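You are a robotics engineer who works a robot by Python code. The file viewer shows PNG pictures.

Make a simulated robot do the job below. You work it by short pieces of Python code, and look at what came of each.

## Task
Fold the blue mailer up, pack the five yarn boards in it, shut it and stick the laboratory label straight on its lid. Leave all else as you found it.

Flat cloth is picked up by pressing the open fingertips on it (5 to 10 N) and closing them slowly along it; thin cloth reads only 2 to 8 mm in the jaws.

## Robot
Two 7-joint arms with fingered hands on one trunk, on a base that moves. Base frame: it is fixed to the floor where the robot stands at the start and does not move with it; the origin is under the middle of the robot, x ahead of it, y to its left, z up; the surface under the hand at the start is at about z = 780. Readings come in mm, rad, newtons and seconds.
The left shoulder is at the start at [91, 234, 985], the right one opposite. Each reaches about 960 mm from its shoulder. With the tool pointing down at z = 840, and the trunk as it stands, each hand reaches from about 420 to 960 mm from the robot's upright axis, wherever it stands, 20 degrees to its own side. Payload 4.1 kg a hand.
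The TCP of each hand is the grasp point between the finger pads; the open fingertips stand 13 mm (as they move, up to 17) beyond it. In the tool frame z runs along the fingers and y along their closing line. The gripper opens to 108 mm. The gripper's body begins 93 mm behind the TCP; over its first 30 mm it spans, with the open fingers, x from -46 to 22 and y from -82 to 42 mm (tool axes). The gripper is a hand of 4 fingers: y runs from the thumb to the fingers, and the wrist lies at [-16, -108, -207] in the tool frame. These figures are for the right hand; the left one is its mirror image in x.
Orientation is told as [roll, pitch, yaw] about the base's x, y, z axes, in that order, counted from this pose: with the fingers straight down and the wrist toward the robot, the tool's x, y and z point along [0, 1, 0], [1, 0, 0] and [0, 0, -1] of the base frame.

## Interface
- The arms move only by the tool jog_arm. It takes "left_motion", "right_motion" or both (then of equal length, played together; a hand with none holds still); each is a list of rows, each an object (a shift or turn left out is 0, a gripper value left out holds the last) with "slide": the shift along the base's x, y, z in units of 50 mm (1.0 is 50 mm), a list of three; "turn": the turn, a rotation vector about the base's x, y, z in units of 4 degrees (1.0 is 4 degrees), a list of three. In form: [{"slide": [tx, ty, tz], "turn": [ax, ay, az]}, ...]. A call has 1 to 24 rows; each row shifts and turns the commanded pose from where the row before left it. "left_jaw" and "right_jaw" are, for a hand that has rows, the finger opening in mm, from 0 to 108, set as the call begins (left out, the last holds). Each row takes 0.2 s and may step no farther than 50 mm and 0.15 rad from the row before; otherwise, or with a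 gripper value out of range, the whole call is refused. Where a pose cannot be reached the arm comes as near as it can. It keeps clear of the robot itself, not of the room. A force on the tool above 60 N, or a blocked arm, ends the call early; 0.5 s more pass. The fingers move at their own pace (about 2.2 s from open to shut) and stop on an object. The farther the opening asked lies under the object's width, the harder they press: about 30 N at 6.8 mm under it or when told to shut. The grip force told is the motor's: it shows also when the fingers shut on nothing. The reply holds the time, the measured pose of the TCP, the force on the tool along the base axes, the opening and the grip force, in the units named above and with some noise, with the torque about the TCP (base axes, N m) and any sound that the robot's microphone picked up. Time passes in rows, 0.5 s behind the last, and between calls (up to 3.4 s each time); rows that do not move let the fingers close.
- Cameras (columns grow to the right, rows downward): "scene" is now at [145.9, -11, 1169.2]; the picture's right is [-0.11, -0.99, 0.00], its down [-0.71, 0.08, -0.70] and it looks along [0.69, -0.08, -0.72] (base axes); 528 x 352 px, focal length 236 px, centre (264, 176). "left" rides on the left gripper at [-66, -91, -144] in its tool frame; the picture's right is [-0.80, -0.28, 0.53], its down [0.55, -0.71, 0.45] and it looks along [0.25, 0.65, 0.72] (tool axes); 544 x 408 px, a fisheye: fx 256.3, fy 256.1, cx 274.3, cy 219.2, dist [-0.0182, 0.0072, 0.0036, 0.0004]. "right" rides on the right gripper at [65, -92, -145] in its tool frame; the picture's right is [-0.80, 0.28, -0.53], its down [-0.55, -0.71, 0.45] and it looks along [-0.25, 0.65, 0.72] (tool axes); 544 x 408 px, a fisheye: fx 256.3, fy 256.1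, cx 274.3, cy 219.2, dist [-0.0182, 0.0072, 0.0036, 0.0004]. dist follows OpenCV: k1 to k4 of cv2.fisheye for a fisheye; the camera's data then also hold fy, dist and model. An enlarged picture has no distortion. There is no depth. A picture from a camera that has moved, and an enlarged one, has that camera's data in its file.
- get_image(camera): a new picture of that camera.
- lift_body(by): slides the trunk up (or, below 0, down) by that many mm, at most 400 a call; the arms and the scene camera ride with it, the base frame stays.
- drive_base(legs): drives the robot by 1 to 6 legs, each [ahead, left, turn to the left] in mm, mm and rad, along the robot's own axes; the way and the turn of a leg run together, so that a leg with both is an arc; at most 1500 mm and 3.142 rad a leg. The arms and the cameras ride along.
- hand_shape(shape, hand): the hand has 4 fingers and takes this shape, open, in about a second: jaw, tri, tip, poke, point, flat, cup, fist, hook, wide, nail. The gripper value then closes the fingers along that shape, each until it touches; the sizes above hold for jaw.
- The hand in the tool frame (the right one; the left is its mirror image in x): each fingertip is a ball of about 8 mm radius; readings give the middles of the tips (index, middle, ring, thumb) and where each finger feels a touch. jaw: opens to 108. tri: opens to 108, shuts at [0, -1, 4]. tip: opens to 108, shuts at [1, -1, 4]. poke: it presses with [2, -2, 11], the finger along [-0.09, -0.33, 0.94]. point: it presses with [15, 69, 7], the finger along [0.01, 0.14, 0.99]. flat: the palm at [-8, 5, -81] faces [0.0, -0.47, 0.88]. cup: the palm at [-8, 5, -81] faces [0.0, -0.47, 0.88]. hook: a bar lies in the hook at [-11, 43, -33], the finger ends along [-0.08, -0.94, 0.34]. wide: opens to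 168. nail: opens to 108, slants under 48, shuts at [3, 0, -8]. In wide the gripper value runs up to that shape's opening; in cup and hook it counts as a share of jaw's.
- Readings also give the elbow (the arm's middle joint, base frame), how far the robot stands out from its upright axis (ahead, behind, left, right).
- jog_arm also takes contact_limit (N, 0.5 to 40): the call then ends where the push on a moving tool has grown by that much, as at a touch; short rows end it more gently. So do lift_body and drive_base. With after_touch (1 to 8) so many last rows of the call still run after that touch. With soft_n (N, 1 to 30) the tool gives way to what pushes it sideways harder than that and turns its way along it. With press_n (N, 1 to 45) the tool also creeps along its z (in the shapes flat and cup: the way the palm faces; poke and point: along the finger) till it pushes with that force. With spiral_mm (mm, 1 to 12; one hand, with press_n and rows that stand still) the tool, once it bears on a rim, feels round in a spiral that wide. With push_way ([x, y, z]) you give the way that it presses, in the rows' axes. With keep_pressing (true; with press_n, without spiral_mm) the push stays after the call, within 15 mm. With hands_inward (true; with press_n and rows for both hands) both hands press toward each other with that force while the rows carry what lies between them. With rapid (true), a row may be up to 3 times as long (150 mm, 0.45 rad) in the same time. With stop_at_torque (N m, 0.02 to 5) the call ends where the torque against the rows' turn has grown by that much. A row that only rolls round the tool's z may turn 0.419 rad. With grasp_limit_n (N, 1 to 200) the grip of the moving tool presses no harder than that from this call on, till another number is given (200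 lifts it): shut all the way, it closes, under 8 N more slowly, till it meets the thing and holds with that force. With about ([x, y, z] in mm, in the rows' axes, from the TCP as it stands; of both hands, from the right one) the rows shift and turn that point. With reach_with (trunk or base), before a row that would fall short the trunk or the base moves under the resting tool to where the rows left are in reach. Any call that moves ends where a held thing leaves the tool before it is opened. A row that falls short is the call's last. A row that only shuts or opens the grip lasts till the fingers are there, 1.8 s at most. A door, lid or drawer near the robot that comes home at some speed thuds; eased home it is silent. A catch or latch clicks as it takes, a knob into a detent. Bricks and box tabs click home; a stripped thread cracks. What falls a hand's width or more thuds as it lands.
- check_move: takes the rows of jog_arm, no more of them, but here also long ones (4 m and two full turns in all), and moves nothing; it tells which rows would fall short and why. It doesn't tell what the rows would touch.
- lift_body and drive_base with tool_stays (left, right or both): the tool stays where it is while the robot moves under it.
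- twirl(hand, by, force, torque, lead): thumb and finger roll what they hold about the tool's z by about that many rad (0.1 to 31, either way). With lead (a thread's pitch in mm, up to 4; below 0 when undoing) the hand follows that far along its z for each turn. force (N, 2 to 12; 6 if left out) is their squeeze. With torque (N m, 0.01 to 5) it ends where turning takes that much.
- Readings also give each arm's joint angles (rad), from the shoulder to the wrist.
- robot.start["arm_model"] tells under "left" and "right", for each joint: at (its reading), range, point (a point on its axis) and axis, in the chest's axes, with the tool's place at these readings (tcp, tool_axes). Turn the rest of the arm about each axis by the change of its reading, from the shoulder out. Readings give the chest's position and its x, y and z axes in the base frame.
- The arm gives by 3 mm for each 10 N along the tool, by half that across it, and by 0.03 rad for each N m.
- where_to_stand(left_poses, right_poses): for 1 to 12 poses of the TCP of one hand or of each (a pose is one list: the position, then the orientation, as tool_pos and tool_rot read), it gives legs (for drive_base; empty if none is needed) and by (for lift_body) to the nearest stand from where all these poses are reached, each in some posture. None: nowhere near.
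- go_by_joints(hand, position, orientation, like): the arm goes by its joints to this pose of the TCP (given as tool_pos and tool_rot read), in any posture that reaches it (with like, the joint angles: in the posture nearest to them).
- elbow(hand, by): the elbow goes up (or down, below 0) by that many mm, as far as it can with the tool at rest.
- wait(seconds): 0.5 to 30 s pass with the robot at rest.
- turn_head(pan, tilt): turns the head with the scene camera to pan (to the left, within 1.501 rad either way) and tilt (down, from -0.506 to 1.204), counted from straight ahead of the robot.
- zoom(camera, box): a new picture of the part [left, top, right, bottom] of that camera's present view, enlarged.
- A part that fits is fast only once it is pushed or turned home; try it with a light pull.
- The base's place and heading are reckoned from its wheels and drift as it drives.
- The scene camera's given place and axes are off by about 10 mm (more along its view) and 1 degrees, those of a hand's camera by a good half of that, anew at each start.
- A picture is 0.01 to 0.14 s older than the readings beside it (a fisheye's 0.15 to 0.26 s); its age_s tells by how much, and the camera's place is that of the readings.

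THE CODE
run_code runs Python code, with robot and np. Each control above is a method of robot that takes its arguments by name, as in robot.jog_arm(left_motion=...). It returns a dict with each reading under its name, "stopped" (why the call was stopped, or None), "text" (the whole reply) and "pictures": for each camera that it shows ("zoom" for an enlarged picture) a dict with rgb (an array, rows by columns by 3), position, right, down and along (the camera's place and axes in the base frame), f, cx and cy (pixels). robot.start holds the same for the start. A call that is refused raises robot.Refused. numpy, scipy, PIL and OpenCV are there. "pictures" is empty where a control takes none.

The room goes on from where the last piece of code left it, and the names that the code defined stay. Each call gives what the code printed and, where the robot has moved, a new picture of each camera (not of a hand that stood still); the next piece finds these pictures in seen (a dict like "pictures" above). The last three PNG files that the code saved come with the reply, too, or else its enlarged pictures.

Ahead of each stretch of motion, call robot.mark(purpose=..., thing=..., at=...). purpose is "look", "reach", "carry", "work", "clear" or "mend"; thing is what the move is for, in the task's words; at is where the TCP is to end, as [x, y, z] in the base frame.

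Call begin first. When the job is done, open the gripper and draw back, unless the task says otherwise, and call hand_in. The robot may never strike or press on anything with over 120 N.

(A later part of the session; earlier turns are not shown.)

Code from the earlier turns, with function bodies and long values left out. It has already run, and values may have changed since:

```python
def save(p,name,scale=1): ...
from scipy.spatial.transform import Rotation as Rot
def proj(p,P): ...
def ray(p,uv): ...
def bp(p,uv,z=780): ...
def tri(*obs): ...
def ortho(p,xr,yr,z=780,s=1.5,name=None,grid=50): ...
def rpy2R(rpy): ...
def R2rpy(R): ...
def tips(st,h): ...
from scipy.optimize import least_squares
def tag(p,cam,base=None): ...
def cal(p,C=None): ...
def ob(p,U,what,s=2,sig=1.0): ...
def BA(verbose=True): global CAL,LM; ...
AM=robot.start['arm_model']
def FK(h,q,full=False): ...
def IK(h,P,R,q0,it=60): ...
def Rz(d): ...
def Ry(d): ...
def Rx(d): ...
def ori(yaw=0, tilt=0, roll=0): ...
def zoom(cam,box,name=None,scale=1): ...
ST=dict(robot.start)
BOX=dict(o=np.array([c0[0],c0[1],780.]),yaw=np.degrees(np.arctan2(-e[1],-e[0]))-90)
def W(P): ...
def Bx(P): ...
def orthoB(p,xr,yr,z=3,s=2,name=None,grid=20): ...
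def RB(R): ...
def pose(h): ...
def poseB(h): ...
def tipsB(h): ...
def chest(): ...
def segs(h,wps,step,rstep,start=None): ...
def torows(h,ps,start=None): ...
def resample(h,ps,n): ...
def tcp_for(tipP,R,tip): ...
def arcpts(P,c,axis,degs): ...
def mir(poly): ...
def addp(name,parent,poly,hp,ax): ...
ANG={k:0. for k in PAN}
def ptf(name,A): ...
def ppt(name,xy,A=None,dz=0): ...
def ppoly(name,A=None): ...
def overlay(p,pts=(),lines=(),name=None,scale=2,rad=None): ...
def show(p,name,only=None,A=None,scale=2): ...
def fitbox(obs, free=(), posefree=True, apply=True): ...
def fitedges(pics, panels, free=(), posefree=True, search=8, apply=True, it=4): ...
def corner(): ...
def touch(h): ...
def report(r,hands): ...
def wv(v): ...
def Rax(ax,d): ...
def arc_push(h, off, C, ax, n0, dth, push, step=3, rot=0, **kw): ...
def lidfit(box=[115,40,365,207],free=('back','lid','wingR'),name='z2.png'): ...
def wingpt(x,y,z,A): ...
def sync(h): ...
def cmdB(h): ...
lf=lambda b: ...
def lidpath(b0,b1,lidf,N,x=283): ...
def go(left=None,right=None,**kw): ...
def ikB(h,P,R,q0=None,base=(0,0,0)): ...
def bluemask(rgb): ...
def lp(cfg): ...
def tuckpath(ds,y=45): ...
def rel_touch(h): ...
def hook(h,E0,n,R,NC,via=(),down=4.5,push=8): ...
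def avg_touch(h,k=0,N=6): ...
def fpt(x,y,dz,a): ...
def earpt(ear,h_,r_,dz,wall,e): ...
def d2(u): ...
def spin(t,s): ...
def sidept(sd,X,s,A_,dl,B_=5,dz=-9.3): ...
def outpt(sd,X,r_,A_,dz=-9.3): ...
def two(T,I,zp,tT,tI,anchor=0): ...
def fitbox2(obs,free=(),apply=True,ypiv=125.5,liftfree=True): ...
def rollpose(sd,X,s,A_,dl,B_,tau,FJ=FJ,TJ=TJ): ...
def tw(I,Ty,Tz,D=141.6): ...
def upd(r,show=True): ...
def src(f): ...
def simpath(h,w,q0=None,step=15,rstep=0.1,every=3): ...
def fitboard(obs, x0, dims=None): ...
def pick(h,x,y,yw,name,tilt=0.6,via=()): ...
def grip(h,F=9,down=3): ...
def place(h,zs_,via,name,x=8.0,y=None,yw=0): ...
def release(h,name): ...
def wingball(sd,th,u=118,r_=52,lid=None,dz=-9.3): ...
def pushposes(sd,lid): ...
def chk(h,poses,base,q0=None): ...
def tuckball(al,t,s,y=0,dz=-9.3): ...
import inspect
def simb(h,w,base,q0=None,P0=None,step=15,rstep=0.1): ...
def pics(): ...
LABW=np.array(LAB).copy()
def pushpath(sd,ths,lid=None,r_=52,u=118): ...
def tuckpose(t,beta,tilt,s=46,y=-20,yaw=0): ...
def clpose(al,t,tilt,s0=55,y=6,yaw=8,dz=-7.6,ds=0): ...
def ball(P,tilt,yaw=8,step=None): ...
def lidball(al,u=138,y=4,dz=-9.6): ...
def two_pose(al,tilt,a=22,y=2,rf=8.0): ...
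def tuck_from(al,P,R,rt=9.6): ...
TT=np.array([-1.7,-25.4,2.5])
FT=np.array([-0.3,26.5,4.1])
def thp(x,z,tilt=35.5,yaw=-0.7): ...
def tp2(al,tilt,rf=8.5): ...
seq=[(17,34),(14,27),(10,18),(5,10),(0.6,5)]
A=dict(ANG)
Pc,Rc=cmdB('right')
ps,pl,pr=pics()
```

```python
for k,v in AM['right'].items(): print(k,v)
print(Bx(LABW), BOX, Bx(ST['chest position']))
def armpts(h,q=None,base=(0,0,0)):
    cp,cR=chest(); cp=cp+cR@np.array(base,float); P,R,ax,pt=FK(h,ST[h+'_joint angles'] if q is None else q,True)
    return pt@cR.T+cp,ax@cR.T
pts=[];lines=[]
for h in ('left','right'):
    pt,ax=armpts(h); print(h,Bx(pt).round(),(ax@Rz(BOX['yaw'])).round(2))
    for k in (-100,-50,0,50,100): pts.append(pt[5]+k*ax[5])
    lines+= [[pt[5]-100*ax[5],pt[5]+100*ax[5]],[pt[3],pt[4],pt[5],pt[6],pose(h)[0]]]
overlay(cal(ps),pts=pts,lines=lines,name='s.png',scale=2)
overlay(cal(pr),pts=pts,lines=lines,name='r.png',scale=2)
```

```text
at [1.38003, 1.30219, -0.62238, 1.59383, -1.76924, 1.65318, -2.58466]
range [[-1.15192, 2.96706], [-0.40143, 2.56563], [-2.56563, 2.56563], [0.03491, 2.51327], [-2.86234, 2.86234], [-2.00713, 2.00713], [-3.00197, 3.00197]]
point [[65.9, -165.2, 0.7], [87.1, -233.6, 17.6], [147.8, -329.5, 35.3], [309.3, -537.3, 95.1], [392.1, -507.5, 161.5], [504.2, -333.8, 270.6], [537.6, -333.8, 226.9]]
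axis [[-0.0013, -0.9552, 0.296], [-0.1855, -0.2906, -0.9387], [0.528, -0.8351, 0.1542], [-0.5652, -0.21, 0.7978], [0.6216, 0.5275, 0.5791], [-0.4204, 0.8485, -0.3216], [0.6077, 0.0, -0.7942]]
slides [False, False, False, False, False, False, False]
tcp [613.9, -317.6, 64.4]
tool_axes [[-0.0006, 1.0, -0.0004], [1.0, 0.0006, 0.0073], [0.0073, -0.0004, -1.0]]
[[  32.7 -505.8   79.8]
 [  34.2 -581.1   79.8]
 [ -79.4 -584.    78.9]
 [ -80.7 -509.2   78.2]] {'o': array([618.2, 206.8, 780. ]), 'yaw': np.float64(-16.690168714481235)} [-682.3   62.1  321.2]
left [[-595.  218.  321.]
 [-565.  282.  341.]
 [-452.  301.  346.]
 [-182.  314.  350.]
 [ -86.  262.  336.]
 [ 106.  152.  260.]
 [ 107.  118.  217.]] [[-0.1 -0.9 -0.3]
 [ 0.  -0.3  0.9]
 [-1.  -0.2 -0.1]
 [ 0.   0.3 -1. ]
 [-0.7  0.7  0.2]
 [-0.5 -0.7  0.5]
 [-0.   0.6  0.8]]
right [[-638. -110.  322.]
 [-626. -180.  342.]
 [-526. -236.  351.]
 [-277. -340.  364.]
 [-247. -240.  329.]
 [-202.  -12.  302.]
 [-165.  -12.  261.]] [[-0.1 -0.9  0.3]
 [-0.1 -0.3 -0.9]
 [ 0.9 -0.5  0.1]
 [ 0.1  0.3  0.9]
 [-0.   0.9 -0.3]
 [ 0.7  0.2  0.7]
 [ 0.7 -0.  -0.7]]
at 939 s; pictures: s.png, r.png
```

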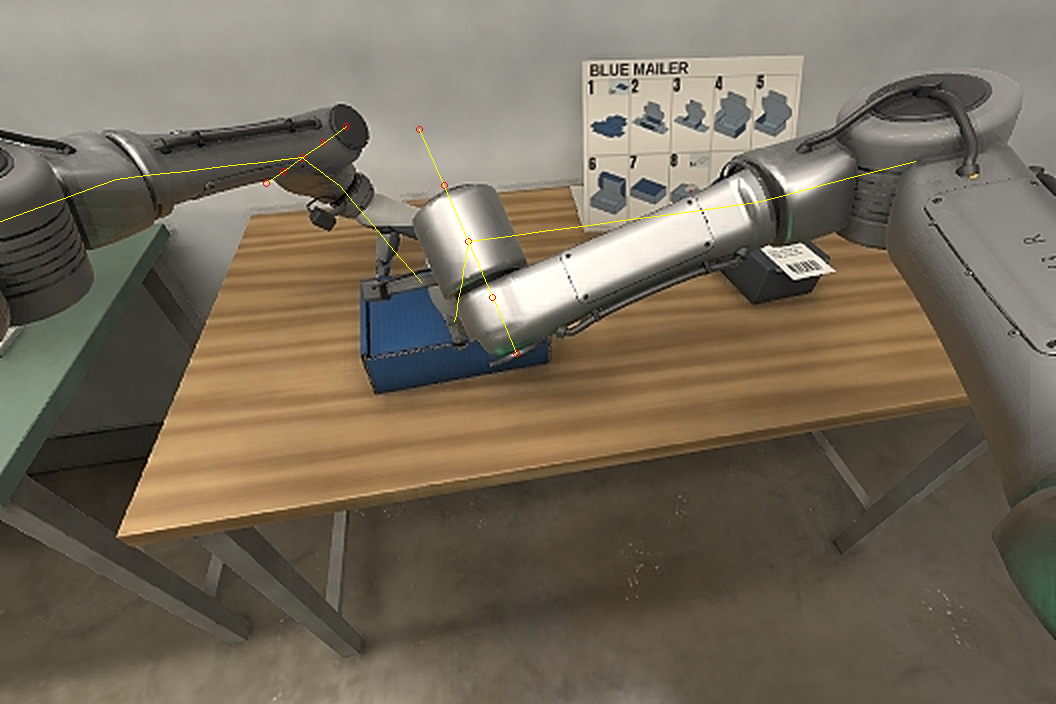

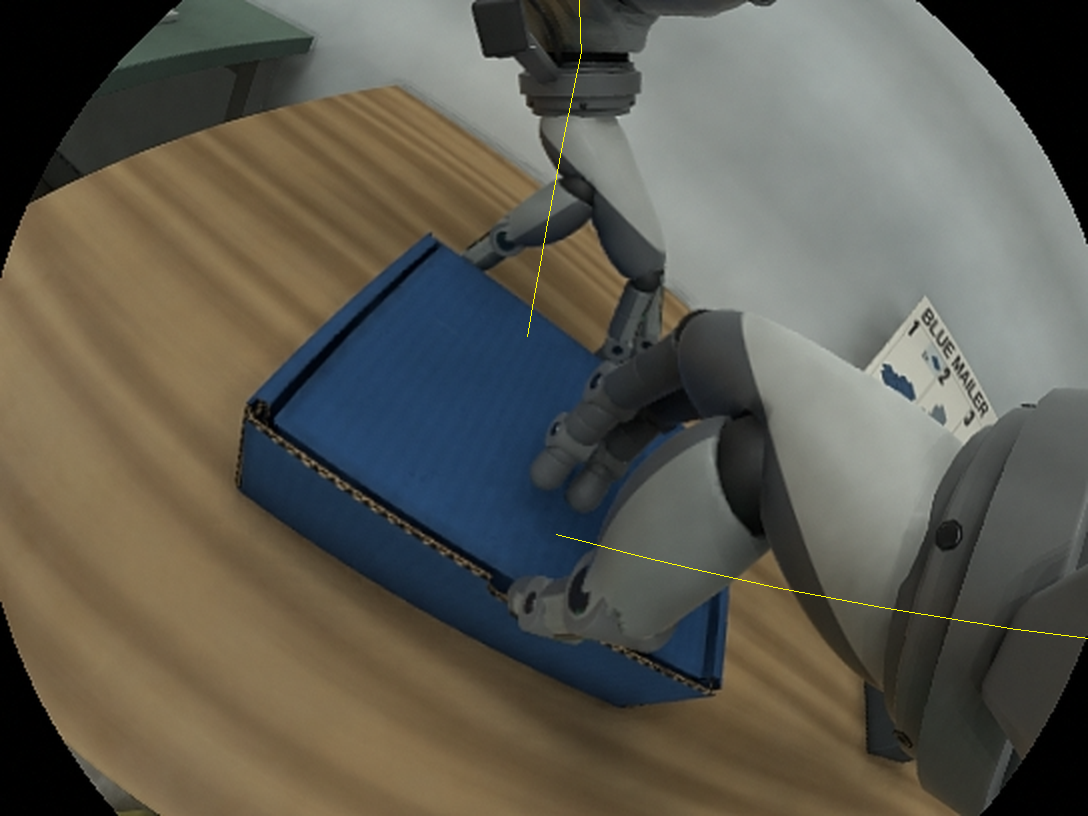

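```python
pc=cal(ps)
e1,e2=Bx(bp(pc,np.array([120,537])/2)),Bx(bp(pc,np.array([955,399])/2)); print('table edge',e1,e2)
def edgeX(y): return e1[0]+(e2[0]-e1[0])*(y-e1[1])/(e2[1]-e1[1])
def wristinfo(h,q,base=(0,0,0)):
    pt,ax=armpts(h,q,base); pt=Bx(pt); ax=ax@Rz(BOX['yaw']); sg=-1 if h=='right' else 1
    out=[]
    # capsules: housing, forearm
    a,b=pt[5]-sg*42*ax[5],pt[5]+sg*105*ax[5]; fe=pt[5]+sg*65*ax[5]
    best=(1e9,None)
    for A_,B_,rad in ((a,b,34),(fe,pt[4],36),(pt[4],pt[3],48),(pt[3],pt[3],70)):
        for t in np.linspace(0,1,11):
            p=A_+(B_-A_)*t; dx=min(0,p[0]-edgeX(p[1])); dz=p[2] if p[2]>0 else (min(0,p[2]+35))
            d=np.hypot(dx,dz)-rad
            if d<best[0]: best=(d,p.round())
    return 'clear %.0f at %s; wrist %s low end %s'%(best[0],best[1],pt[5].round(),b.round())
for tilt in (45,55,60,65,70):
    q=np.array(ST['right_joint angles'])
    P0,R0_=poseB('right')
    for P1,R1 in [((-130,-250,170),ori(4,25)),((-130,-545,100),ori(1,tilt)),((-66,-546,80),ori(1,tilt))]:
        P1=np.array(P1,float); rv=Rot.from_matrix(R1@R0_.T).as_rotvec()
        for i in range(1,11): q,t=ikB('right',P0+(P1-P0)*i/10,Rot.from_rotvec(rv*i/10).as_matrix()@R0_,q)
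        P0,R0_=P1,R1
    print(tilt,'pick',np.round(q,2).tolist(),t,wristinfo('right',q))
    for P1,R1 in [((-90,-546,150),ori(1,tilt)),((-60,-17,150),ori(0,tilt)),((-45,-17,105),ori(0,tilt))]:
        P1=np.array(P1,float); rv=Rot.from_matrix(R1@R0_.T).as_rotvec()
        for i in range(1,21): q,t=ikB('right',P0+(P1-P0)*i/20,Rot.from_rotvec(rv*i/20).as_matrix()@R0_,q)
        P0,R0_=P1,R1
    print(tilt,'place',np.round(q,2).tolist(),t,wristinfo('right',q))
```

```text
table edge [-214.5  409.9    0. ] [-291.7 -649.8    0. ]
45 pick [0.13, 1.1, -0.28, 1.59, 0.04, -0.04, 1.06] err 0/0 margin 0.92(j4) elbow [-624. -525.  147.] wrist [-289. -566.  150.] clear 28 at [-302. -515.   59.]; wrist [-289. -566.  150.] low end [-302. -515.   59.]
45 place [0.5, 0.23, -0.85, 1.95, -0.6, -1.18, 1.01] err 0/0 margin 0.56(j4) elbow [-444. -258.    1.] wrist [-268.  -33.  175.] clear 60 at [-280.   22.   87.]; wrist [-268.  -33.  175.] low end [-280.   22.   87.]
55 pick [0.1, 0.88, -0.1, 1.51, -0.16, 0.12, 1.05] err 0/0 margin 1.00(j4) elbow [-622. -482.   81.] wrist [-297. -566.  110.] clear -11 at [-295. -514.   19.]; wrist [-297. -566.  110.] low end [-295. -514.   19.]
55 place [0.45, 0.26, -0.87, 1.88, -0.86, -1.01, 1.2] err 0/0 margin 0.64(j4) elbow [-464. -269.   -8.] wrist [-277.  -33.  135.] clear 13 at [-273.    5.   37.]; wrist [-277.  -33.  135.] low end [-273.    5.   37.]
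60 pick [0.1, 0.77, -0.01, 1.46, -0.25, 0.22, 1.04] err 0/0 margin 1.05(j4) elbow [-615. -456.   53.] wrist [-299. -566.   90.] clear -27 at [-289. -513.   -0.]; wrist [-299. -566.   90.] low end [-289. -513.   -0.]
60 place [0.43, 0.27, -0.87, 1.83, -1.0, -0.94, 1.32] err 0/0 margin 0.67(j2) elbow [-472. -273.  -11.] wrist [-278.  -33.  115.] clear -9 at [-266.   -7.   14.]; wrist [-278.  -33.  115.] low end [-266.   -7.   14.]
65 pick [0.12, 0.67, 0.08, 1.41, -0.33, 0.33, 1.02] err 0/0 margin 1.07(j2) elbow [-603. -429.   29.] wrist [-299. -566.   69.] clear -34 at [-281. -511.  -18.]; wrist [-299. -566.   69.] low end [-281. -511.  -18.]
65 place [0.41, 0.28, -0.87, 1.78, -1.16, -0.89, 1.46] err 0/0 margin 0.68(j2) elbow [-478. -276.  -13.] wrist [-278.  -33.   94.] clear -23 at [-257.  -22.   -8.]; wrist [-278.  -33.   94.] low end [-257.  -22.   -8.]
70 pick [0.15, 0.58, 0.16, 1.35, -0.37, 0.44, 0.97] err 0/0 margin 0.98(j2) elbow [-589. -404.   12.] wrist [-297. -566.   49.] clear -36 at [-282. -529.   -2.]; wrist [-297. -566.   49.] low end [-273. -507.  -34.]
70 place [0.42, 0.3, -0.88, 1.72, -1.32, -0.88, 1.62] err 0/0 margin 0.70(j2) elbow [-477. -284.  -10.] wrist [-277.  -33.   74.] clear -34 at [-246.  -39.  -26.]; wrist [-277.  -33.   74.] low end [-246.  -39.  -26.]
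at 939 s; pictures: none, as the robot has not moved
```

```python
def ikE(h,P,R,ez,q0,base=(0,0,0)):
    cp,cR=chest(); cp=cp+cR@np.array(base,float); Pc=cR.T@(W(P)-cp); Rc=cR.T@RB(R); rg=np.array(AM[h]['range'])
    def f(q):
        p,Rt,ax,pt=FK(h,q,True)
        return np.r_[(p-Pc),200*Rot.from_matrix(Rc@Rt.T).as_rotvec(),0.2*((cR@pt[3]+cp)[2]-780-ez)]
    s=least_squares(f,np.clip(q0,rg[:,0]+0.03,rg[:,1]-0.03),bounds=(rg[:,0]+0.02,rg[:,1]-0.02))
    return s.x,np.linalg.norm(s.fun[:6]),s.fun[6]/0.2+ez
for tilt in (50,55,60):
  for nm,P in (('pick',(-66,-546,80)),('place',(-45,-17,105))):
    q=np.array(ST['right_joint angles'])
    for ez in (400,330,260,190,120):
        q,e,z=ikE('right',np.array(P,float),ori(1,tilt),ez,q)
        print(tilt,nm,round(z),'err %.1f'%e,np.round(q,2).tolist(),wristinfo('right',q))
print(ST['right_joint angles'])
```

```text
50 pick 331 err 25.1 [0.81, 1.53, -1.43, 1.51, -1.31, -0.59, 2.98] clear 94 at [-305. -636.  127.]; wrist [-295. -532.  138.] low end [-305. -636.  127.]
50 pick 297 err 22.2 [0.55, 1.49, -1.06, 1.48, -1.42, -0.47, 2.98] clear 91 at [-304. -639.  124.]; wrist [-295. -535.  136.] low end [-304. -639.  124.]
50 pick 256 err 20.8 [0.34, 1.4, -0.71, 1.47, -1.55, -0.33, 2.98] clear 89 at [-303. -641.  122.]; wrist [-294. -537.  135.] low end [-303. -641.  122.]
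50 pick 214 err 21.6 [0.21, 1.29, -0.43, 1.46, -1.68, -0.18, 2.98] clear 88 at [-304. -639.  121.]; wrist [-294. -536.  135.] low end [-304. -639.  121.]
50 pick 175 err 24.2 [0.15, 1.18, -0.24, 1.47, -1.81, -0.05, 2.98] clear 87 at [-305. -635.  121.]; wrist [-294. -532.  135.] low end [-305. -635.  121.]
50 place 400 err 0.0 [1.73, 0.51, -2.31, 2.05, -0.12, -1.66, 2.57] clear 66 at [-274. -125.   98.]; wrist [-273.  -37.  155.] low end [-274. -125.   98.]
50 place 330 err 0.0 [1.51, 0.61, -2.05, 2.02, -0.26, -1.63, 2.29] clear 46 at [-276. -106.   76.]; wrist [-273.  -37.  155.] low end [-276. -106.   76.]
50 place 260 err 0.0 [1.29, 0.65, -1.81, 2.0, -0.38, -1.56, 2.05] clear 33 at [-277.  -85.   62.]; wrist [-273.  -37.  155.] low end [-277.  -85.   62.]
50 place 190 err 0.0 [1.07, 0.63, -1.56, 1.98, -0.48, -1.48, 1.82] clear 27 at [-278.  -63.   54.]; wrist [-273.  -37.  155.] low end [-278.  -63.   54.]
50 place 120 err 0.0 [0.86, 0.56, -1.32, 1.96, -0.57, -1.37, 1.6] clear 25 at [-278.  -40.   50.]; wrist [-273.  -37.  155.] low end [-278.  -40.   50.]
55 pick 323 err 27.6 [0.8, 1.51, -1.46, 1.49, -1.32, -0.71, 2.98] clear 77 at [-309. -633.  109.]; wrist [-299. -529.  120.] low end [-309. -633.  109.]
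55 pick 292 err 24.9 [0.56, 1.47, -1.12, 1.47, -1.42, -0.6, 2.98] clear 73 at [-308. -636.  106.]; wrist [-299. -532.  118.] low end [-308. -636.  106.]
55 pick 254 err 23.6 [0.36, 1.4, -0.78, 1.46, -1.54, -0.47, 2.98] clear 71 at [-307. -637.  103.]; wrist [-298. -533.  116.] low end [-307. -637.  103.]
55 pick 214 err 24.2 [0.23, 1.29, -0.51, 1.45, -1.67, -0.33, 2.98] clear 69 at [-307. -636.  102.]; wrist [-298. -532.  116.] low end [-307. -636.  102.]
55 pick 177 err 26.5 [0.15, 1.19, -0.3, 1.46, -1.79, -0.2, 2.98] clear 69 at [-308. -632.  102.]; wrist [-298. -529.  116.] low end [-308. -632.  102.]
55 place 400 err 0.0 [1.75, 0.44, -2.39, 2.02, -0.13, -1.76, 2.66] clear 54 at [-273. -130.   86.]; wrist [-276.  -37.  135.] low end [-273. -130.   86.]
55 place 330 err 0.0 [1.52, 0.57, -2.12, 1.99, -0.32, -1.7, 2.35] clear 30 at [-272. -111.   61.]; wrist [-276.  -37.  135.] low end [-272. -111.   61.]
55 place 260 err 0.0 [1.3, 0.62, -1.87, 1.96, -0.47, -1.61, 2.11] clear 16 at [-272.  -91.   45.]; wrist [-276.  -37.  135.] low end [-272.  -91.   45.]
55 place 190 err 0.0 [1.08, 0.62, -1.61, 1.94, -0.59, -1.5, 1.89] clear 8 at [-272.  -70.   35.]; wrist [-276.  -37.  135.] low end [-272.  -70.   35.]
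55 place 120 err 0.0 [0.86, 0.57, -1.36, 1.92, -0.69, -1.36, 1.67] clear 5 at [-272.  -48.   31.]; wrist [-276.  -37.  135.] low end [-272.  -48.   31.]
60 pick 314 err 30.3 [0.79, 1.48, -1.49, 1.48, -1.33, -0.83, 2.98] clear 60 at [-311. -631.   91.]; wrist [-302. -527.  101.] low end [-311. -631.   91.]
60 pick 286 err 27.8 [0.58, 1.45, -1.18, 1.46, -1.42, -0.73, 2.98] clear 56 at [-310. -633.   87.]; wrist [-301. -529.   99.] low end [-310. -633.   87.]
60 pick 251 err 26.5 [0.39, 1.39, -0.87, 1.44, -1.53, -0.61, 2.98] clear 53 at [-309. -634.   85.]; wrist [-301. -530.   97.] low end [-309. -634.   85.]
60 pick 214 err 26.9 [0.25, 1.3, -0.6, 1.44, -1.66, -0.48, 2.98] clear 51 at [-309. -632.   83.]; wrist [-300. -529.   97.] low end [-309. -632.   83.]
60 pick 179 err 29.0 [0.16, 1.2, -0.38, 1.44, -1.78, -0.35, 2.98] clear 51 at [-310. -629.   82.]; wrist [-300. -525.   97.] low end [-310. -629.   82.]
60 place 400 err 0.0 [1.78, 0.36, -2.48, 1.99, -0.1, -1.85, 2.76] clear 44 at [-272. -135.   76.]; wrist [-278.  -37.  115.] low end [-272. -135.   76.]
60 place 330 err 0.0 [1.54, 0.52, -2.2, 1.95, -0.36, -1.78, 2.42] clear 15 at [-268. -116.   46.]; wrist [-278.  -37.  115.] low end [-268. -116.   46.]
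60 place 260 err 0.0 [1.31, 0.6, -1.93, 1.92, -0.54, -1.67, 2.17] clear -2 at [-266.  -96.   29.]; wrist [-278.  -37.  115.] low end [-266.  -96.   29.]
60 place 190 err 0.0 [1.09, 0.61, -1.66, 1.9, -0.68, -1.53, 1.95] clear -10 at [-265.  -76.   18.]; wrist [-278.  -37.  115.] low end [-265.  -76.   18.]
60 place 120 err 0.0 [0.86, 0.57, -1.4, 1.87, -0.8, -1.37, 1.75] clear -13 at [-265.  -56.   12.]; wrist [-278.  -37.  115.] low end [-265.  -56.   12.]
[1.541, 0.686, -1.595, 2.089, 0.728, -1.347, 1.794]
at 939 s; pictures: none, as the robot has not moved
```

```python
sync('right'); sync('left')
Pl,Rl=cmdB('left')
wl=[(Pl+[4,0,15],Rl),(Pl+[4,10,55],Rl),((70,75,150),ori(-83,0,0))]
wr=[((-80,-30,135),ori(0,10)),((-125,-280,165),ori(1,32)),((-140,-545,135),ori(1.3,46))]
go(left=wl,right=wr+[((-110,-546,82),ori(1.3,48)),((-64,-546,80),ori(1.3,48))],check=True)
robot.mark(purpose='reach',thing='laboratory label',at=W([-64,-546,80]).tolist())
r=go(left=wl,right=wr,right_jaw=32,left_jaw=40,step=35)
print(ST['right_joint angles'],Bx(ST['right_elbow']),wristinfo('right',ST['right_joint angles']))
ps,pl,pr=pics()
overlay(cal(pr),lines=[np.r_[LABW,LABW[:1]]],name='r.png'); show(pl,'l.png',only=['lid','front'],A=A); save(ps,'s.png',2)
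```

```text
20 rows: every row is in reach
left fingertips at the last pose, as now bent (base frame): [[689.0, 200.0, 926.0], [707.0, 196.0, 926.0], [724.0, 193.0, 930.0], [725.0, 318.0, 928.0]]
right fingertips at the last pose, as now bent (base frame): [[422.0, -294.0, 878.0], [418.0, -312.0, 878.0], [346.0, -310.0, 894.0], [385.0, -295.0, 839.0]]
t=944.8 
  left P [ 70.   75.6 150.7] rpy [ -0.2   0.3 -82.9] F [0.71, -0.62, -0.2] w 39.0 g 0.0 lag [ 0.  -0.6 -0.7] touch None
  right P [-140.  -544.7  136.2] rpy [  0.1 -46.3   1.1] F [0.57, 0.17, 0.2] w 31.7 g 0.1 lag [ 0.  -0.3 -1.2] touch None
[-0.152, 1.204, -0.04, 1.838, 0.038, -0.073, 1.141] [-703.2 -535.5  183.8] clear 111 at [-379. -520.  108.]; wrist [-367. -564.  203.] low end [-379. -520.  108.]
at 945 s; pictures: scene, right, left, r.png, l.png, s.png
```

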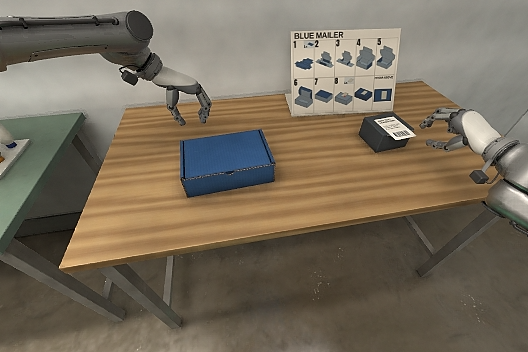

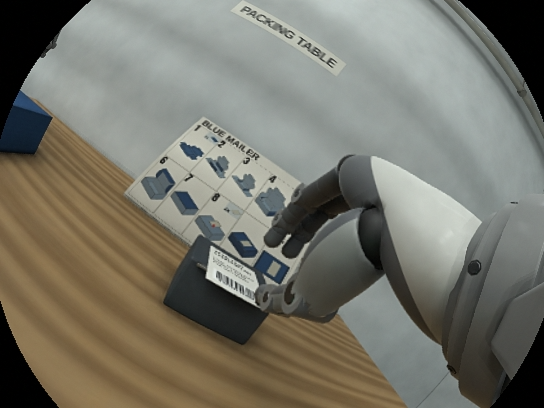

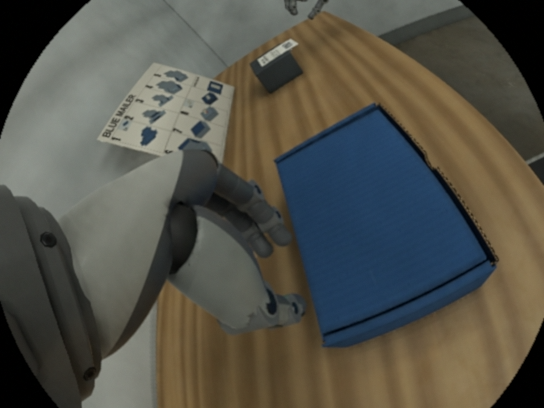

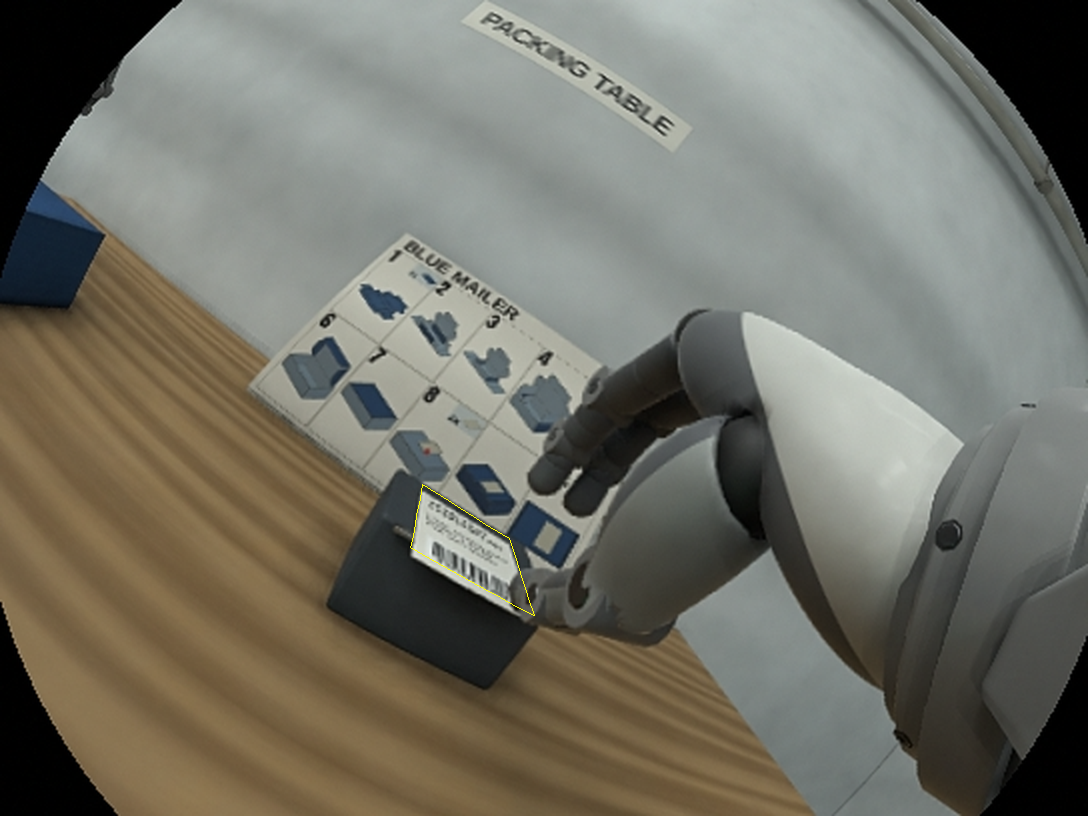

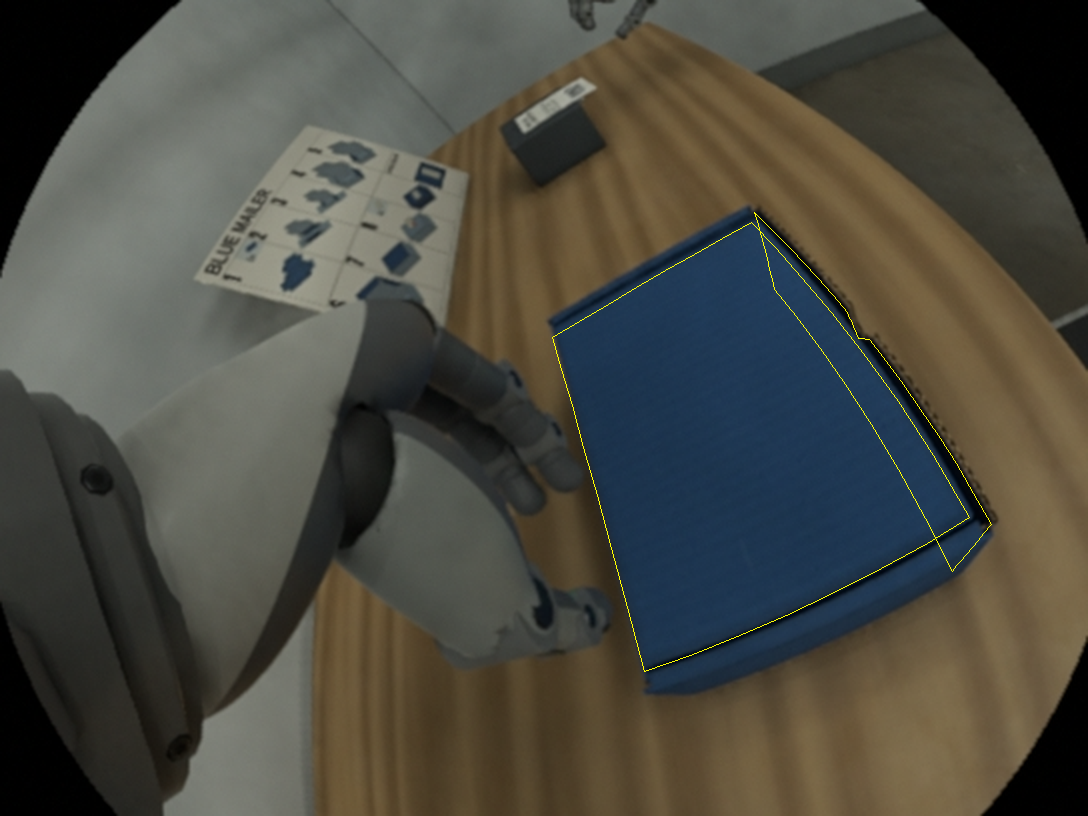

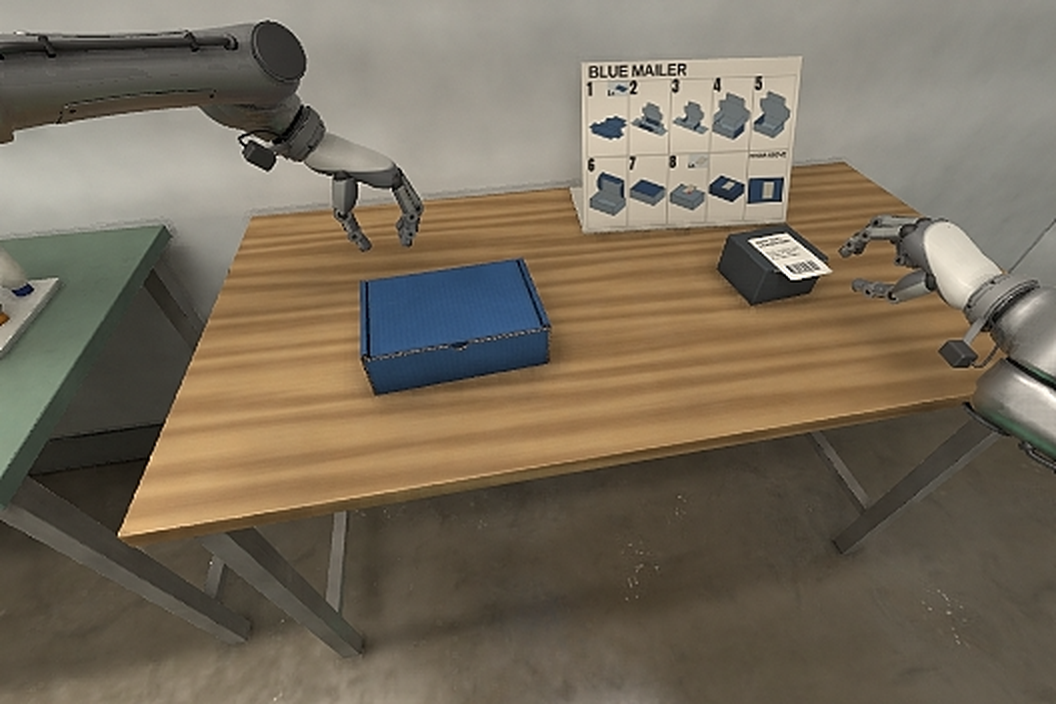

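```python
zr=zoom('right',[180,226,284,318],'zr.png',2)
zs=zoom('scene',[360,108,426,152],'zs.png',2)
zl=zoom('left',[240,28,320,88],'zl.png',2)
print(zr['rgb'].shape,zs['rgb'].shape,zl['rgb'].shape)
```

```text
(544, 544, 3) (352, 528, 3) (544, 544, 3)
at 945 s; pictures: zr.png, zs.png, zl.png
```

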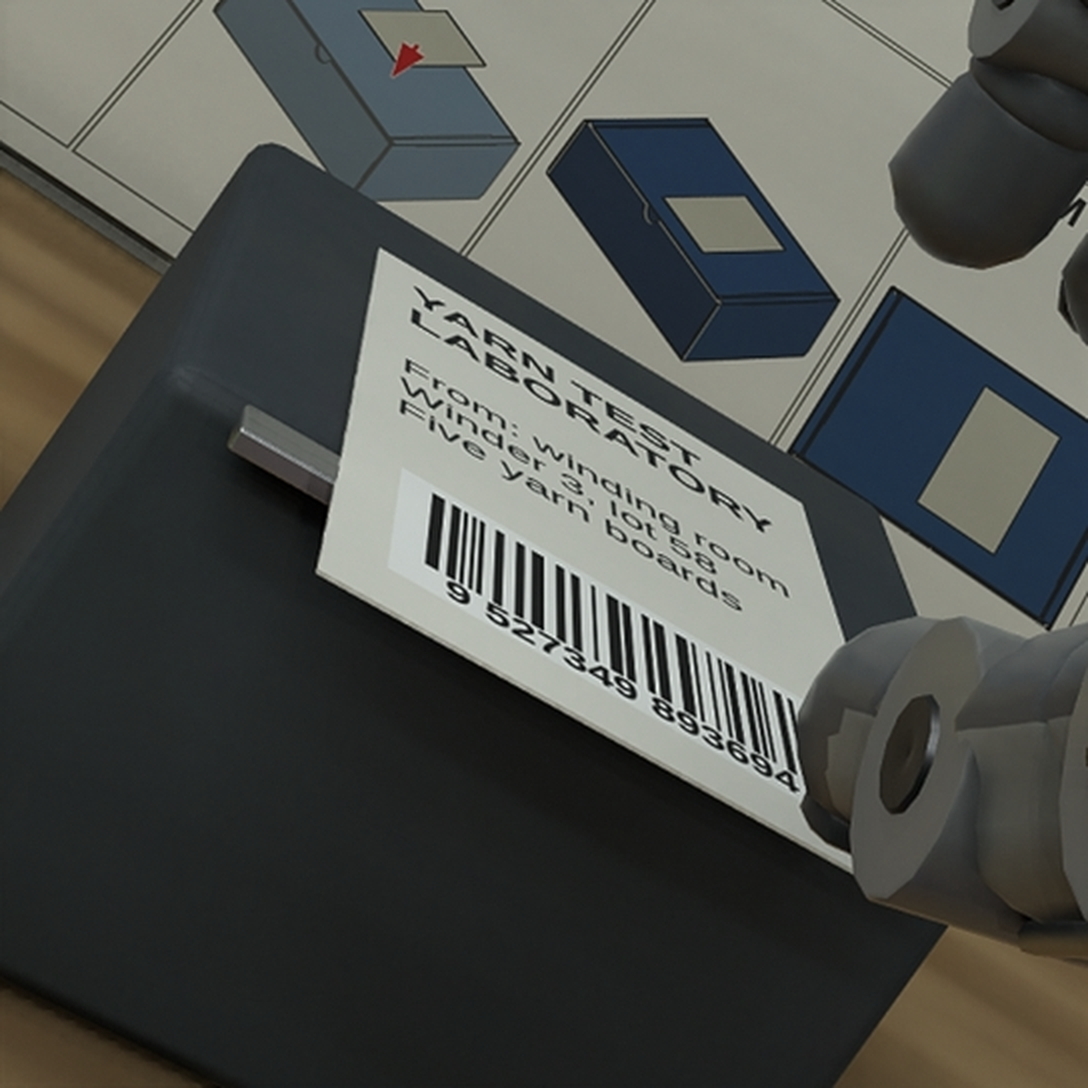

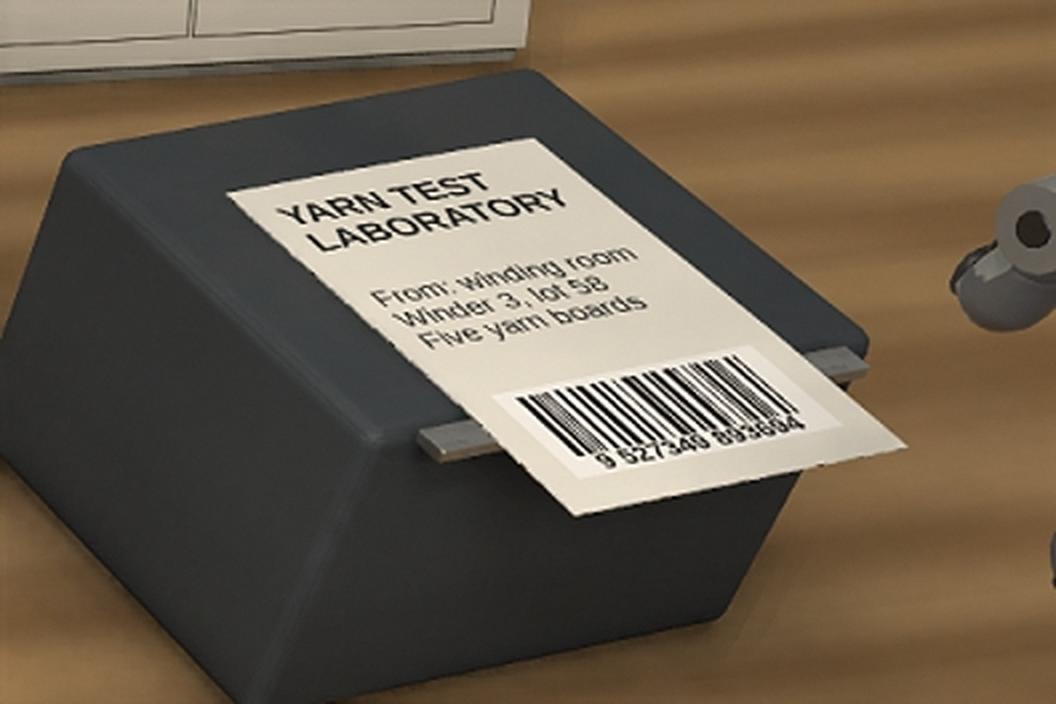

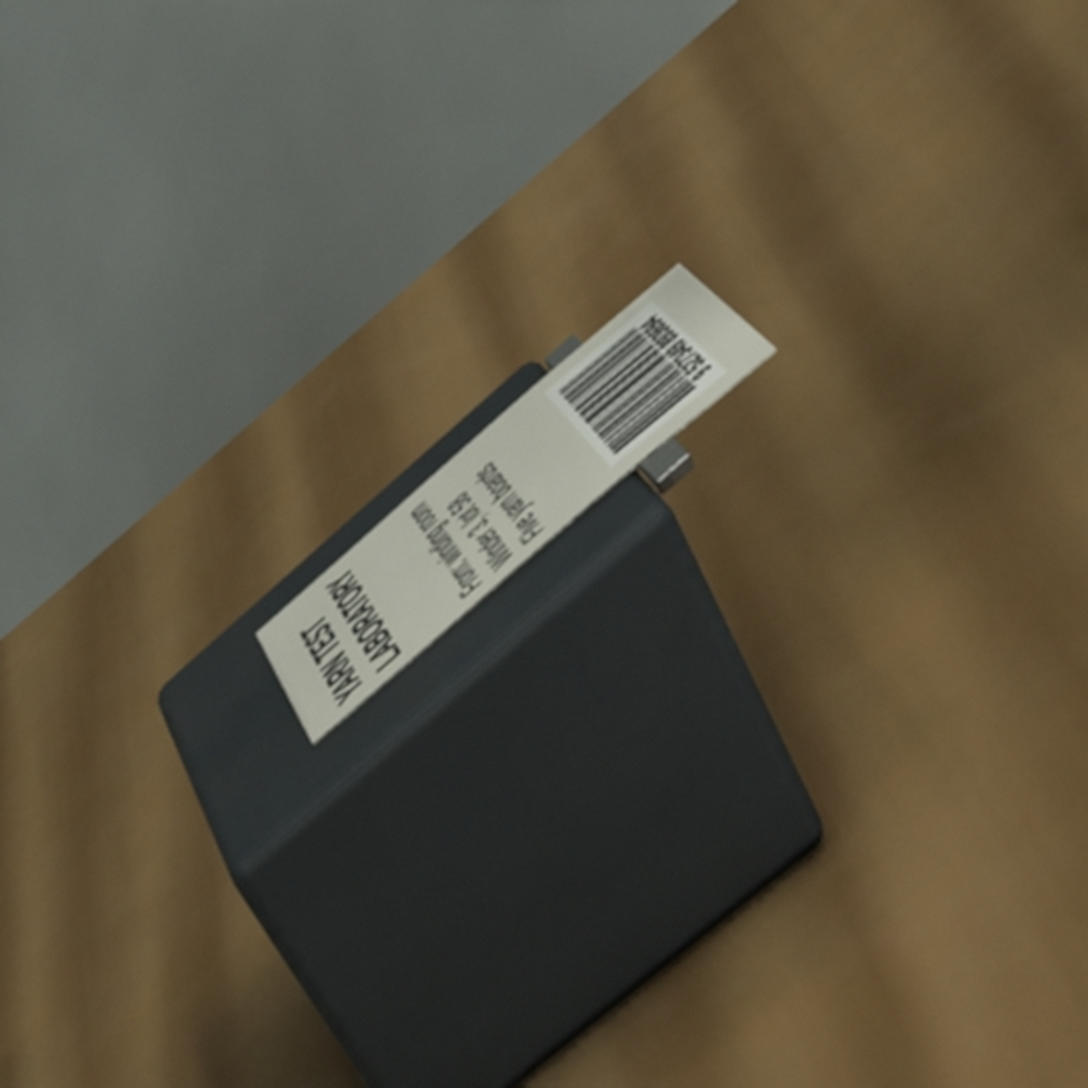

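```python
cr,cs,cl_=cal(zr),cal(zs),cal(zl)
def T3(*o):
    X,res=tri(*[(p,np.array(u)/2) for p,u in o]); return Bx(X).round(1),np.round(res,1).tolist()
print('far-left',T3((cr,(379,248)),(cs,(226,192)),(cl_,(314,744))))
print('far-right',T3((cr,(802,503)),(cs,(536,138)),(cl_,(256,635))))
print('near-left',T3((cr,(317,570)),(cs,(575,516)),(cl_,(776,350))))
print('near-right',T3((cs,(909,446)),(cl_,(679,263))))
print('bar front-left top',T3((cr,(238,428)),(cs,(443,449)),(cl_,(688,455))))
print('2 hand cams', T3((cr,(379,248)),(cl_,(314,744))),T3((cr,(802,503)),(cl_,(256,635))),T3((cr,(317,570)),(cl_,(776,350))))
print('r+s', T3((cr,(379,248)),(cs,(226,192))),T3((cr,(802,503)),(cs,(536,138))),T3((cr,(317,570)),(cs,(575,516))))
print(ST['right_fingertips'],tipsB('right'))
```

```text
far-left (array([  34.4, -508.7,   77.8]), [2.7, 0.6, 3.2])
far-right (array([  36.7, -584.7,   77.7]), [2.7, 0.8, 3.5])
near-left (array([ -79.2, -512.3,   76.7]), [2.4, 1.2, 3.5])
near-right (array([ -77. , -587.1,   78.8]), [2.2, 2.2])
bar front-left top (array([ -55.2, -499.8,   76.8]), [2.8, 0.7, 3.2])
2 hand cams (array([  34.3, -509.1,   78. ]), [3.0, 3.0]) (array([  37.1, -584.8,   78. ]), [3.1, 3.1]) (array([ -79.3, -512.9,   77.1]), [2.9, 2.9])
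r+s (array([  35.4, -508.8,   75.7]), [1.0, 1.0]) (array([  36.7, -584.5,   75.8]), [1.0, 1.0]) (array([ -78.5, -512.4,   74.4]), [0.6, 0.6])
[[8.9, 23.5, 4.0], [-9.1, 24.0, 4.3], [-27.1, -8.4, -58.7], [-1.3, -23.7, 2.9]] [[-121.1 -535.4  150.4]
 [-120.1 -553.4  150.6]
 [-187.7 -572.9  170.6]
 [-154.3 -546.3  117.1]]
at 945 s; pictures: none, as the robot has not moved
```

```python
Rk=ori(1.7,48)
robot.mark(purpose='reach',thing='laboratory label',at=W([-64,-549,80]).tolist())
r=go(right=[((-112,-550,88),Rk,25),((-95,-550,81),Rk,12),((-65,-549,80),Rk,8)],contact_limit=5)
print(ST['right_joint angles'],Bx(ST['right_elbow']),wristinfo('right',ST['right_joint angles']),tipsB('right'))
zr=zoom('right',[200,190,340,330],'zr.png',2)
zs=zoom('scene',[372,108,438,152],'zs.png',2)
zl=zoom('left',[256,18,326,78],'zl.png',2)
```

```text
t=949.3 
  left F [0.  0.2 0.3]
  right P [ -64.6 -547.2   80.1] rpy [ -0.3 -48.1   2. ] F [0.54, -0.05, -0.2] w 31.7 g 0.0 lag [-0.4 -1.8 -0.1] touch None
[0.112, 1.047, -0.229, 1.576, 0.021, 0.01, 1.023] [-626.8 -515.4  130.6] clear 21 at [-302. -516.   51.]; wrist [-293. -570.  141.] low end [-302. -516.   51.] [[ -46.2 -537.6   94.9]
 [ -45.1 -555.6   95.1]
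 [-113.  -575.7  113.2]
 [ -78.3 -549.    60.5]]
at 949 s; pictures: scene, right, zr.png, zs.png, zl.png
```

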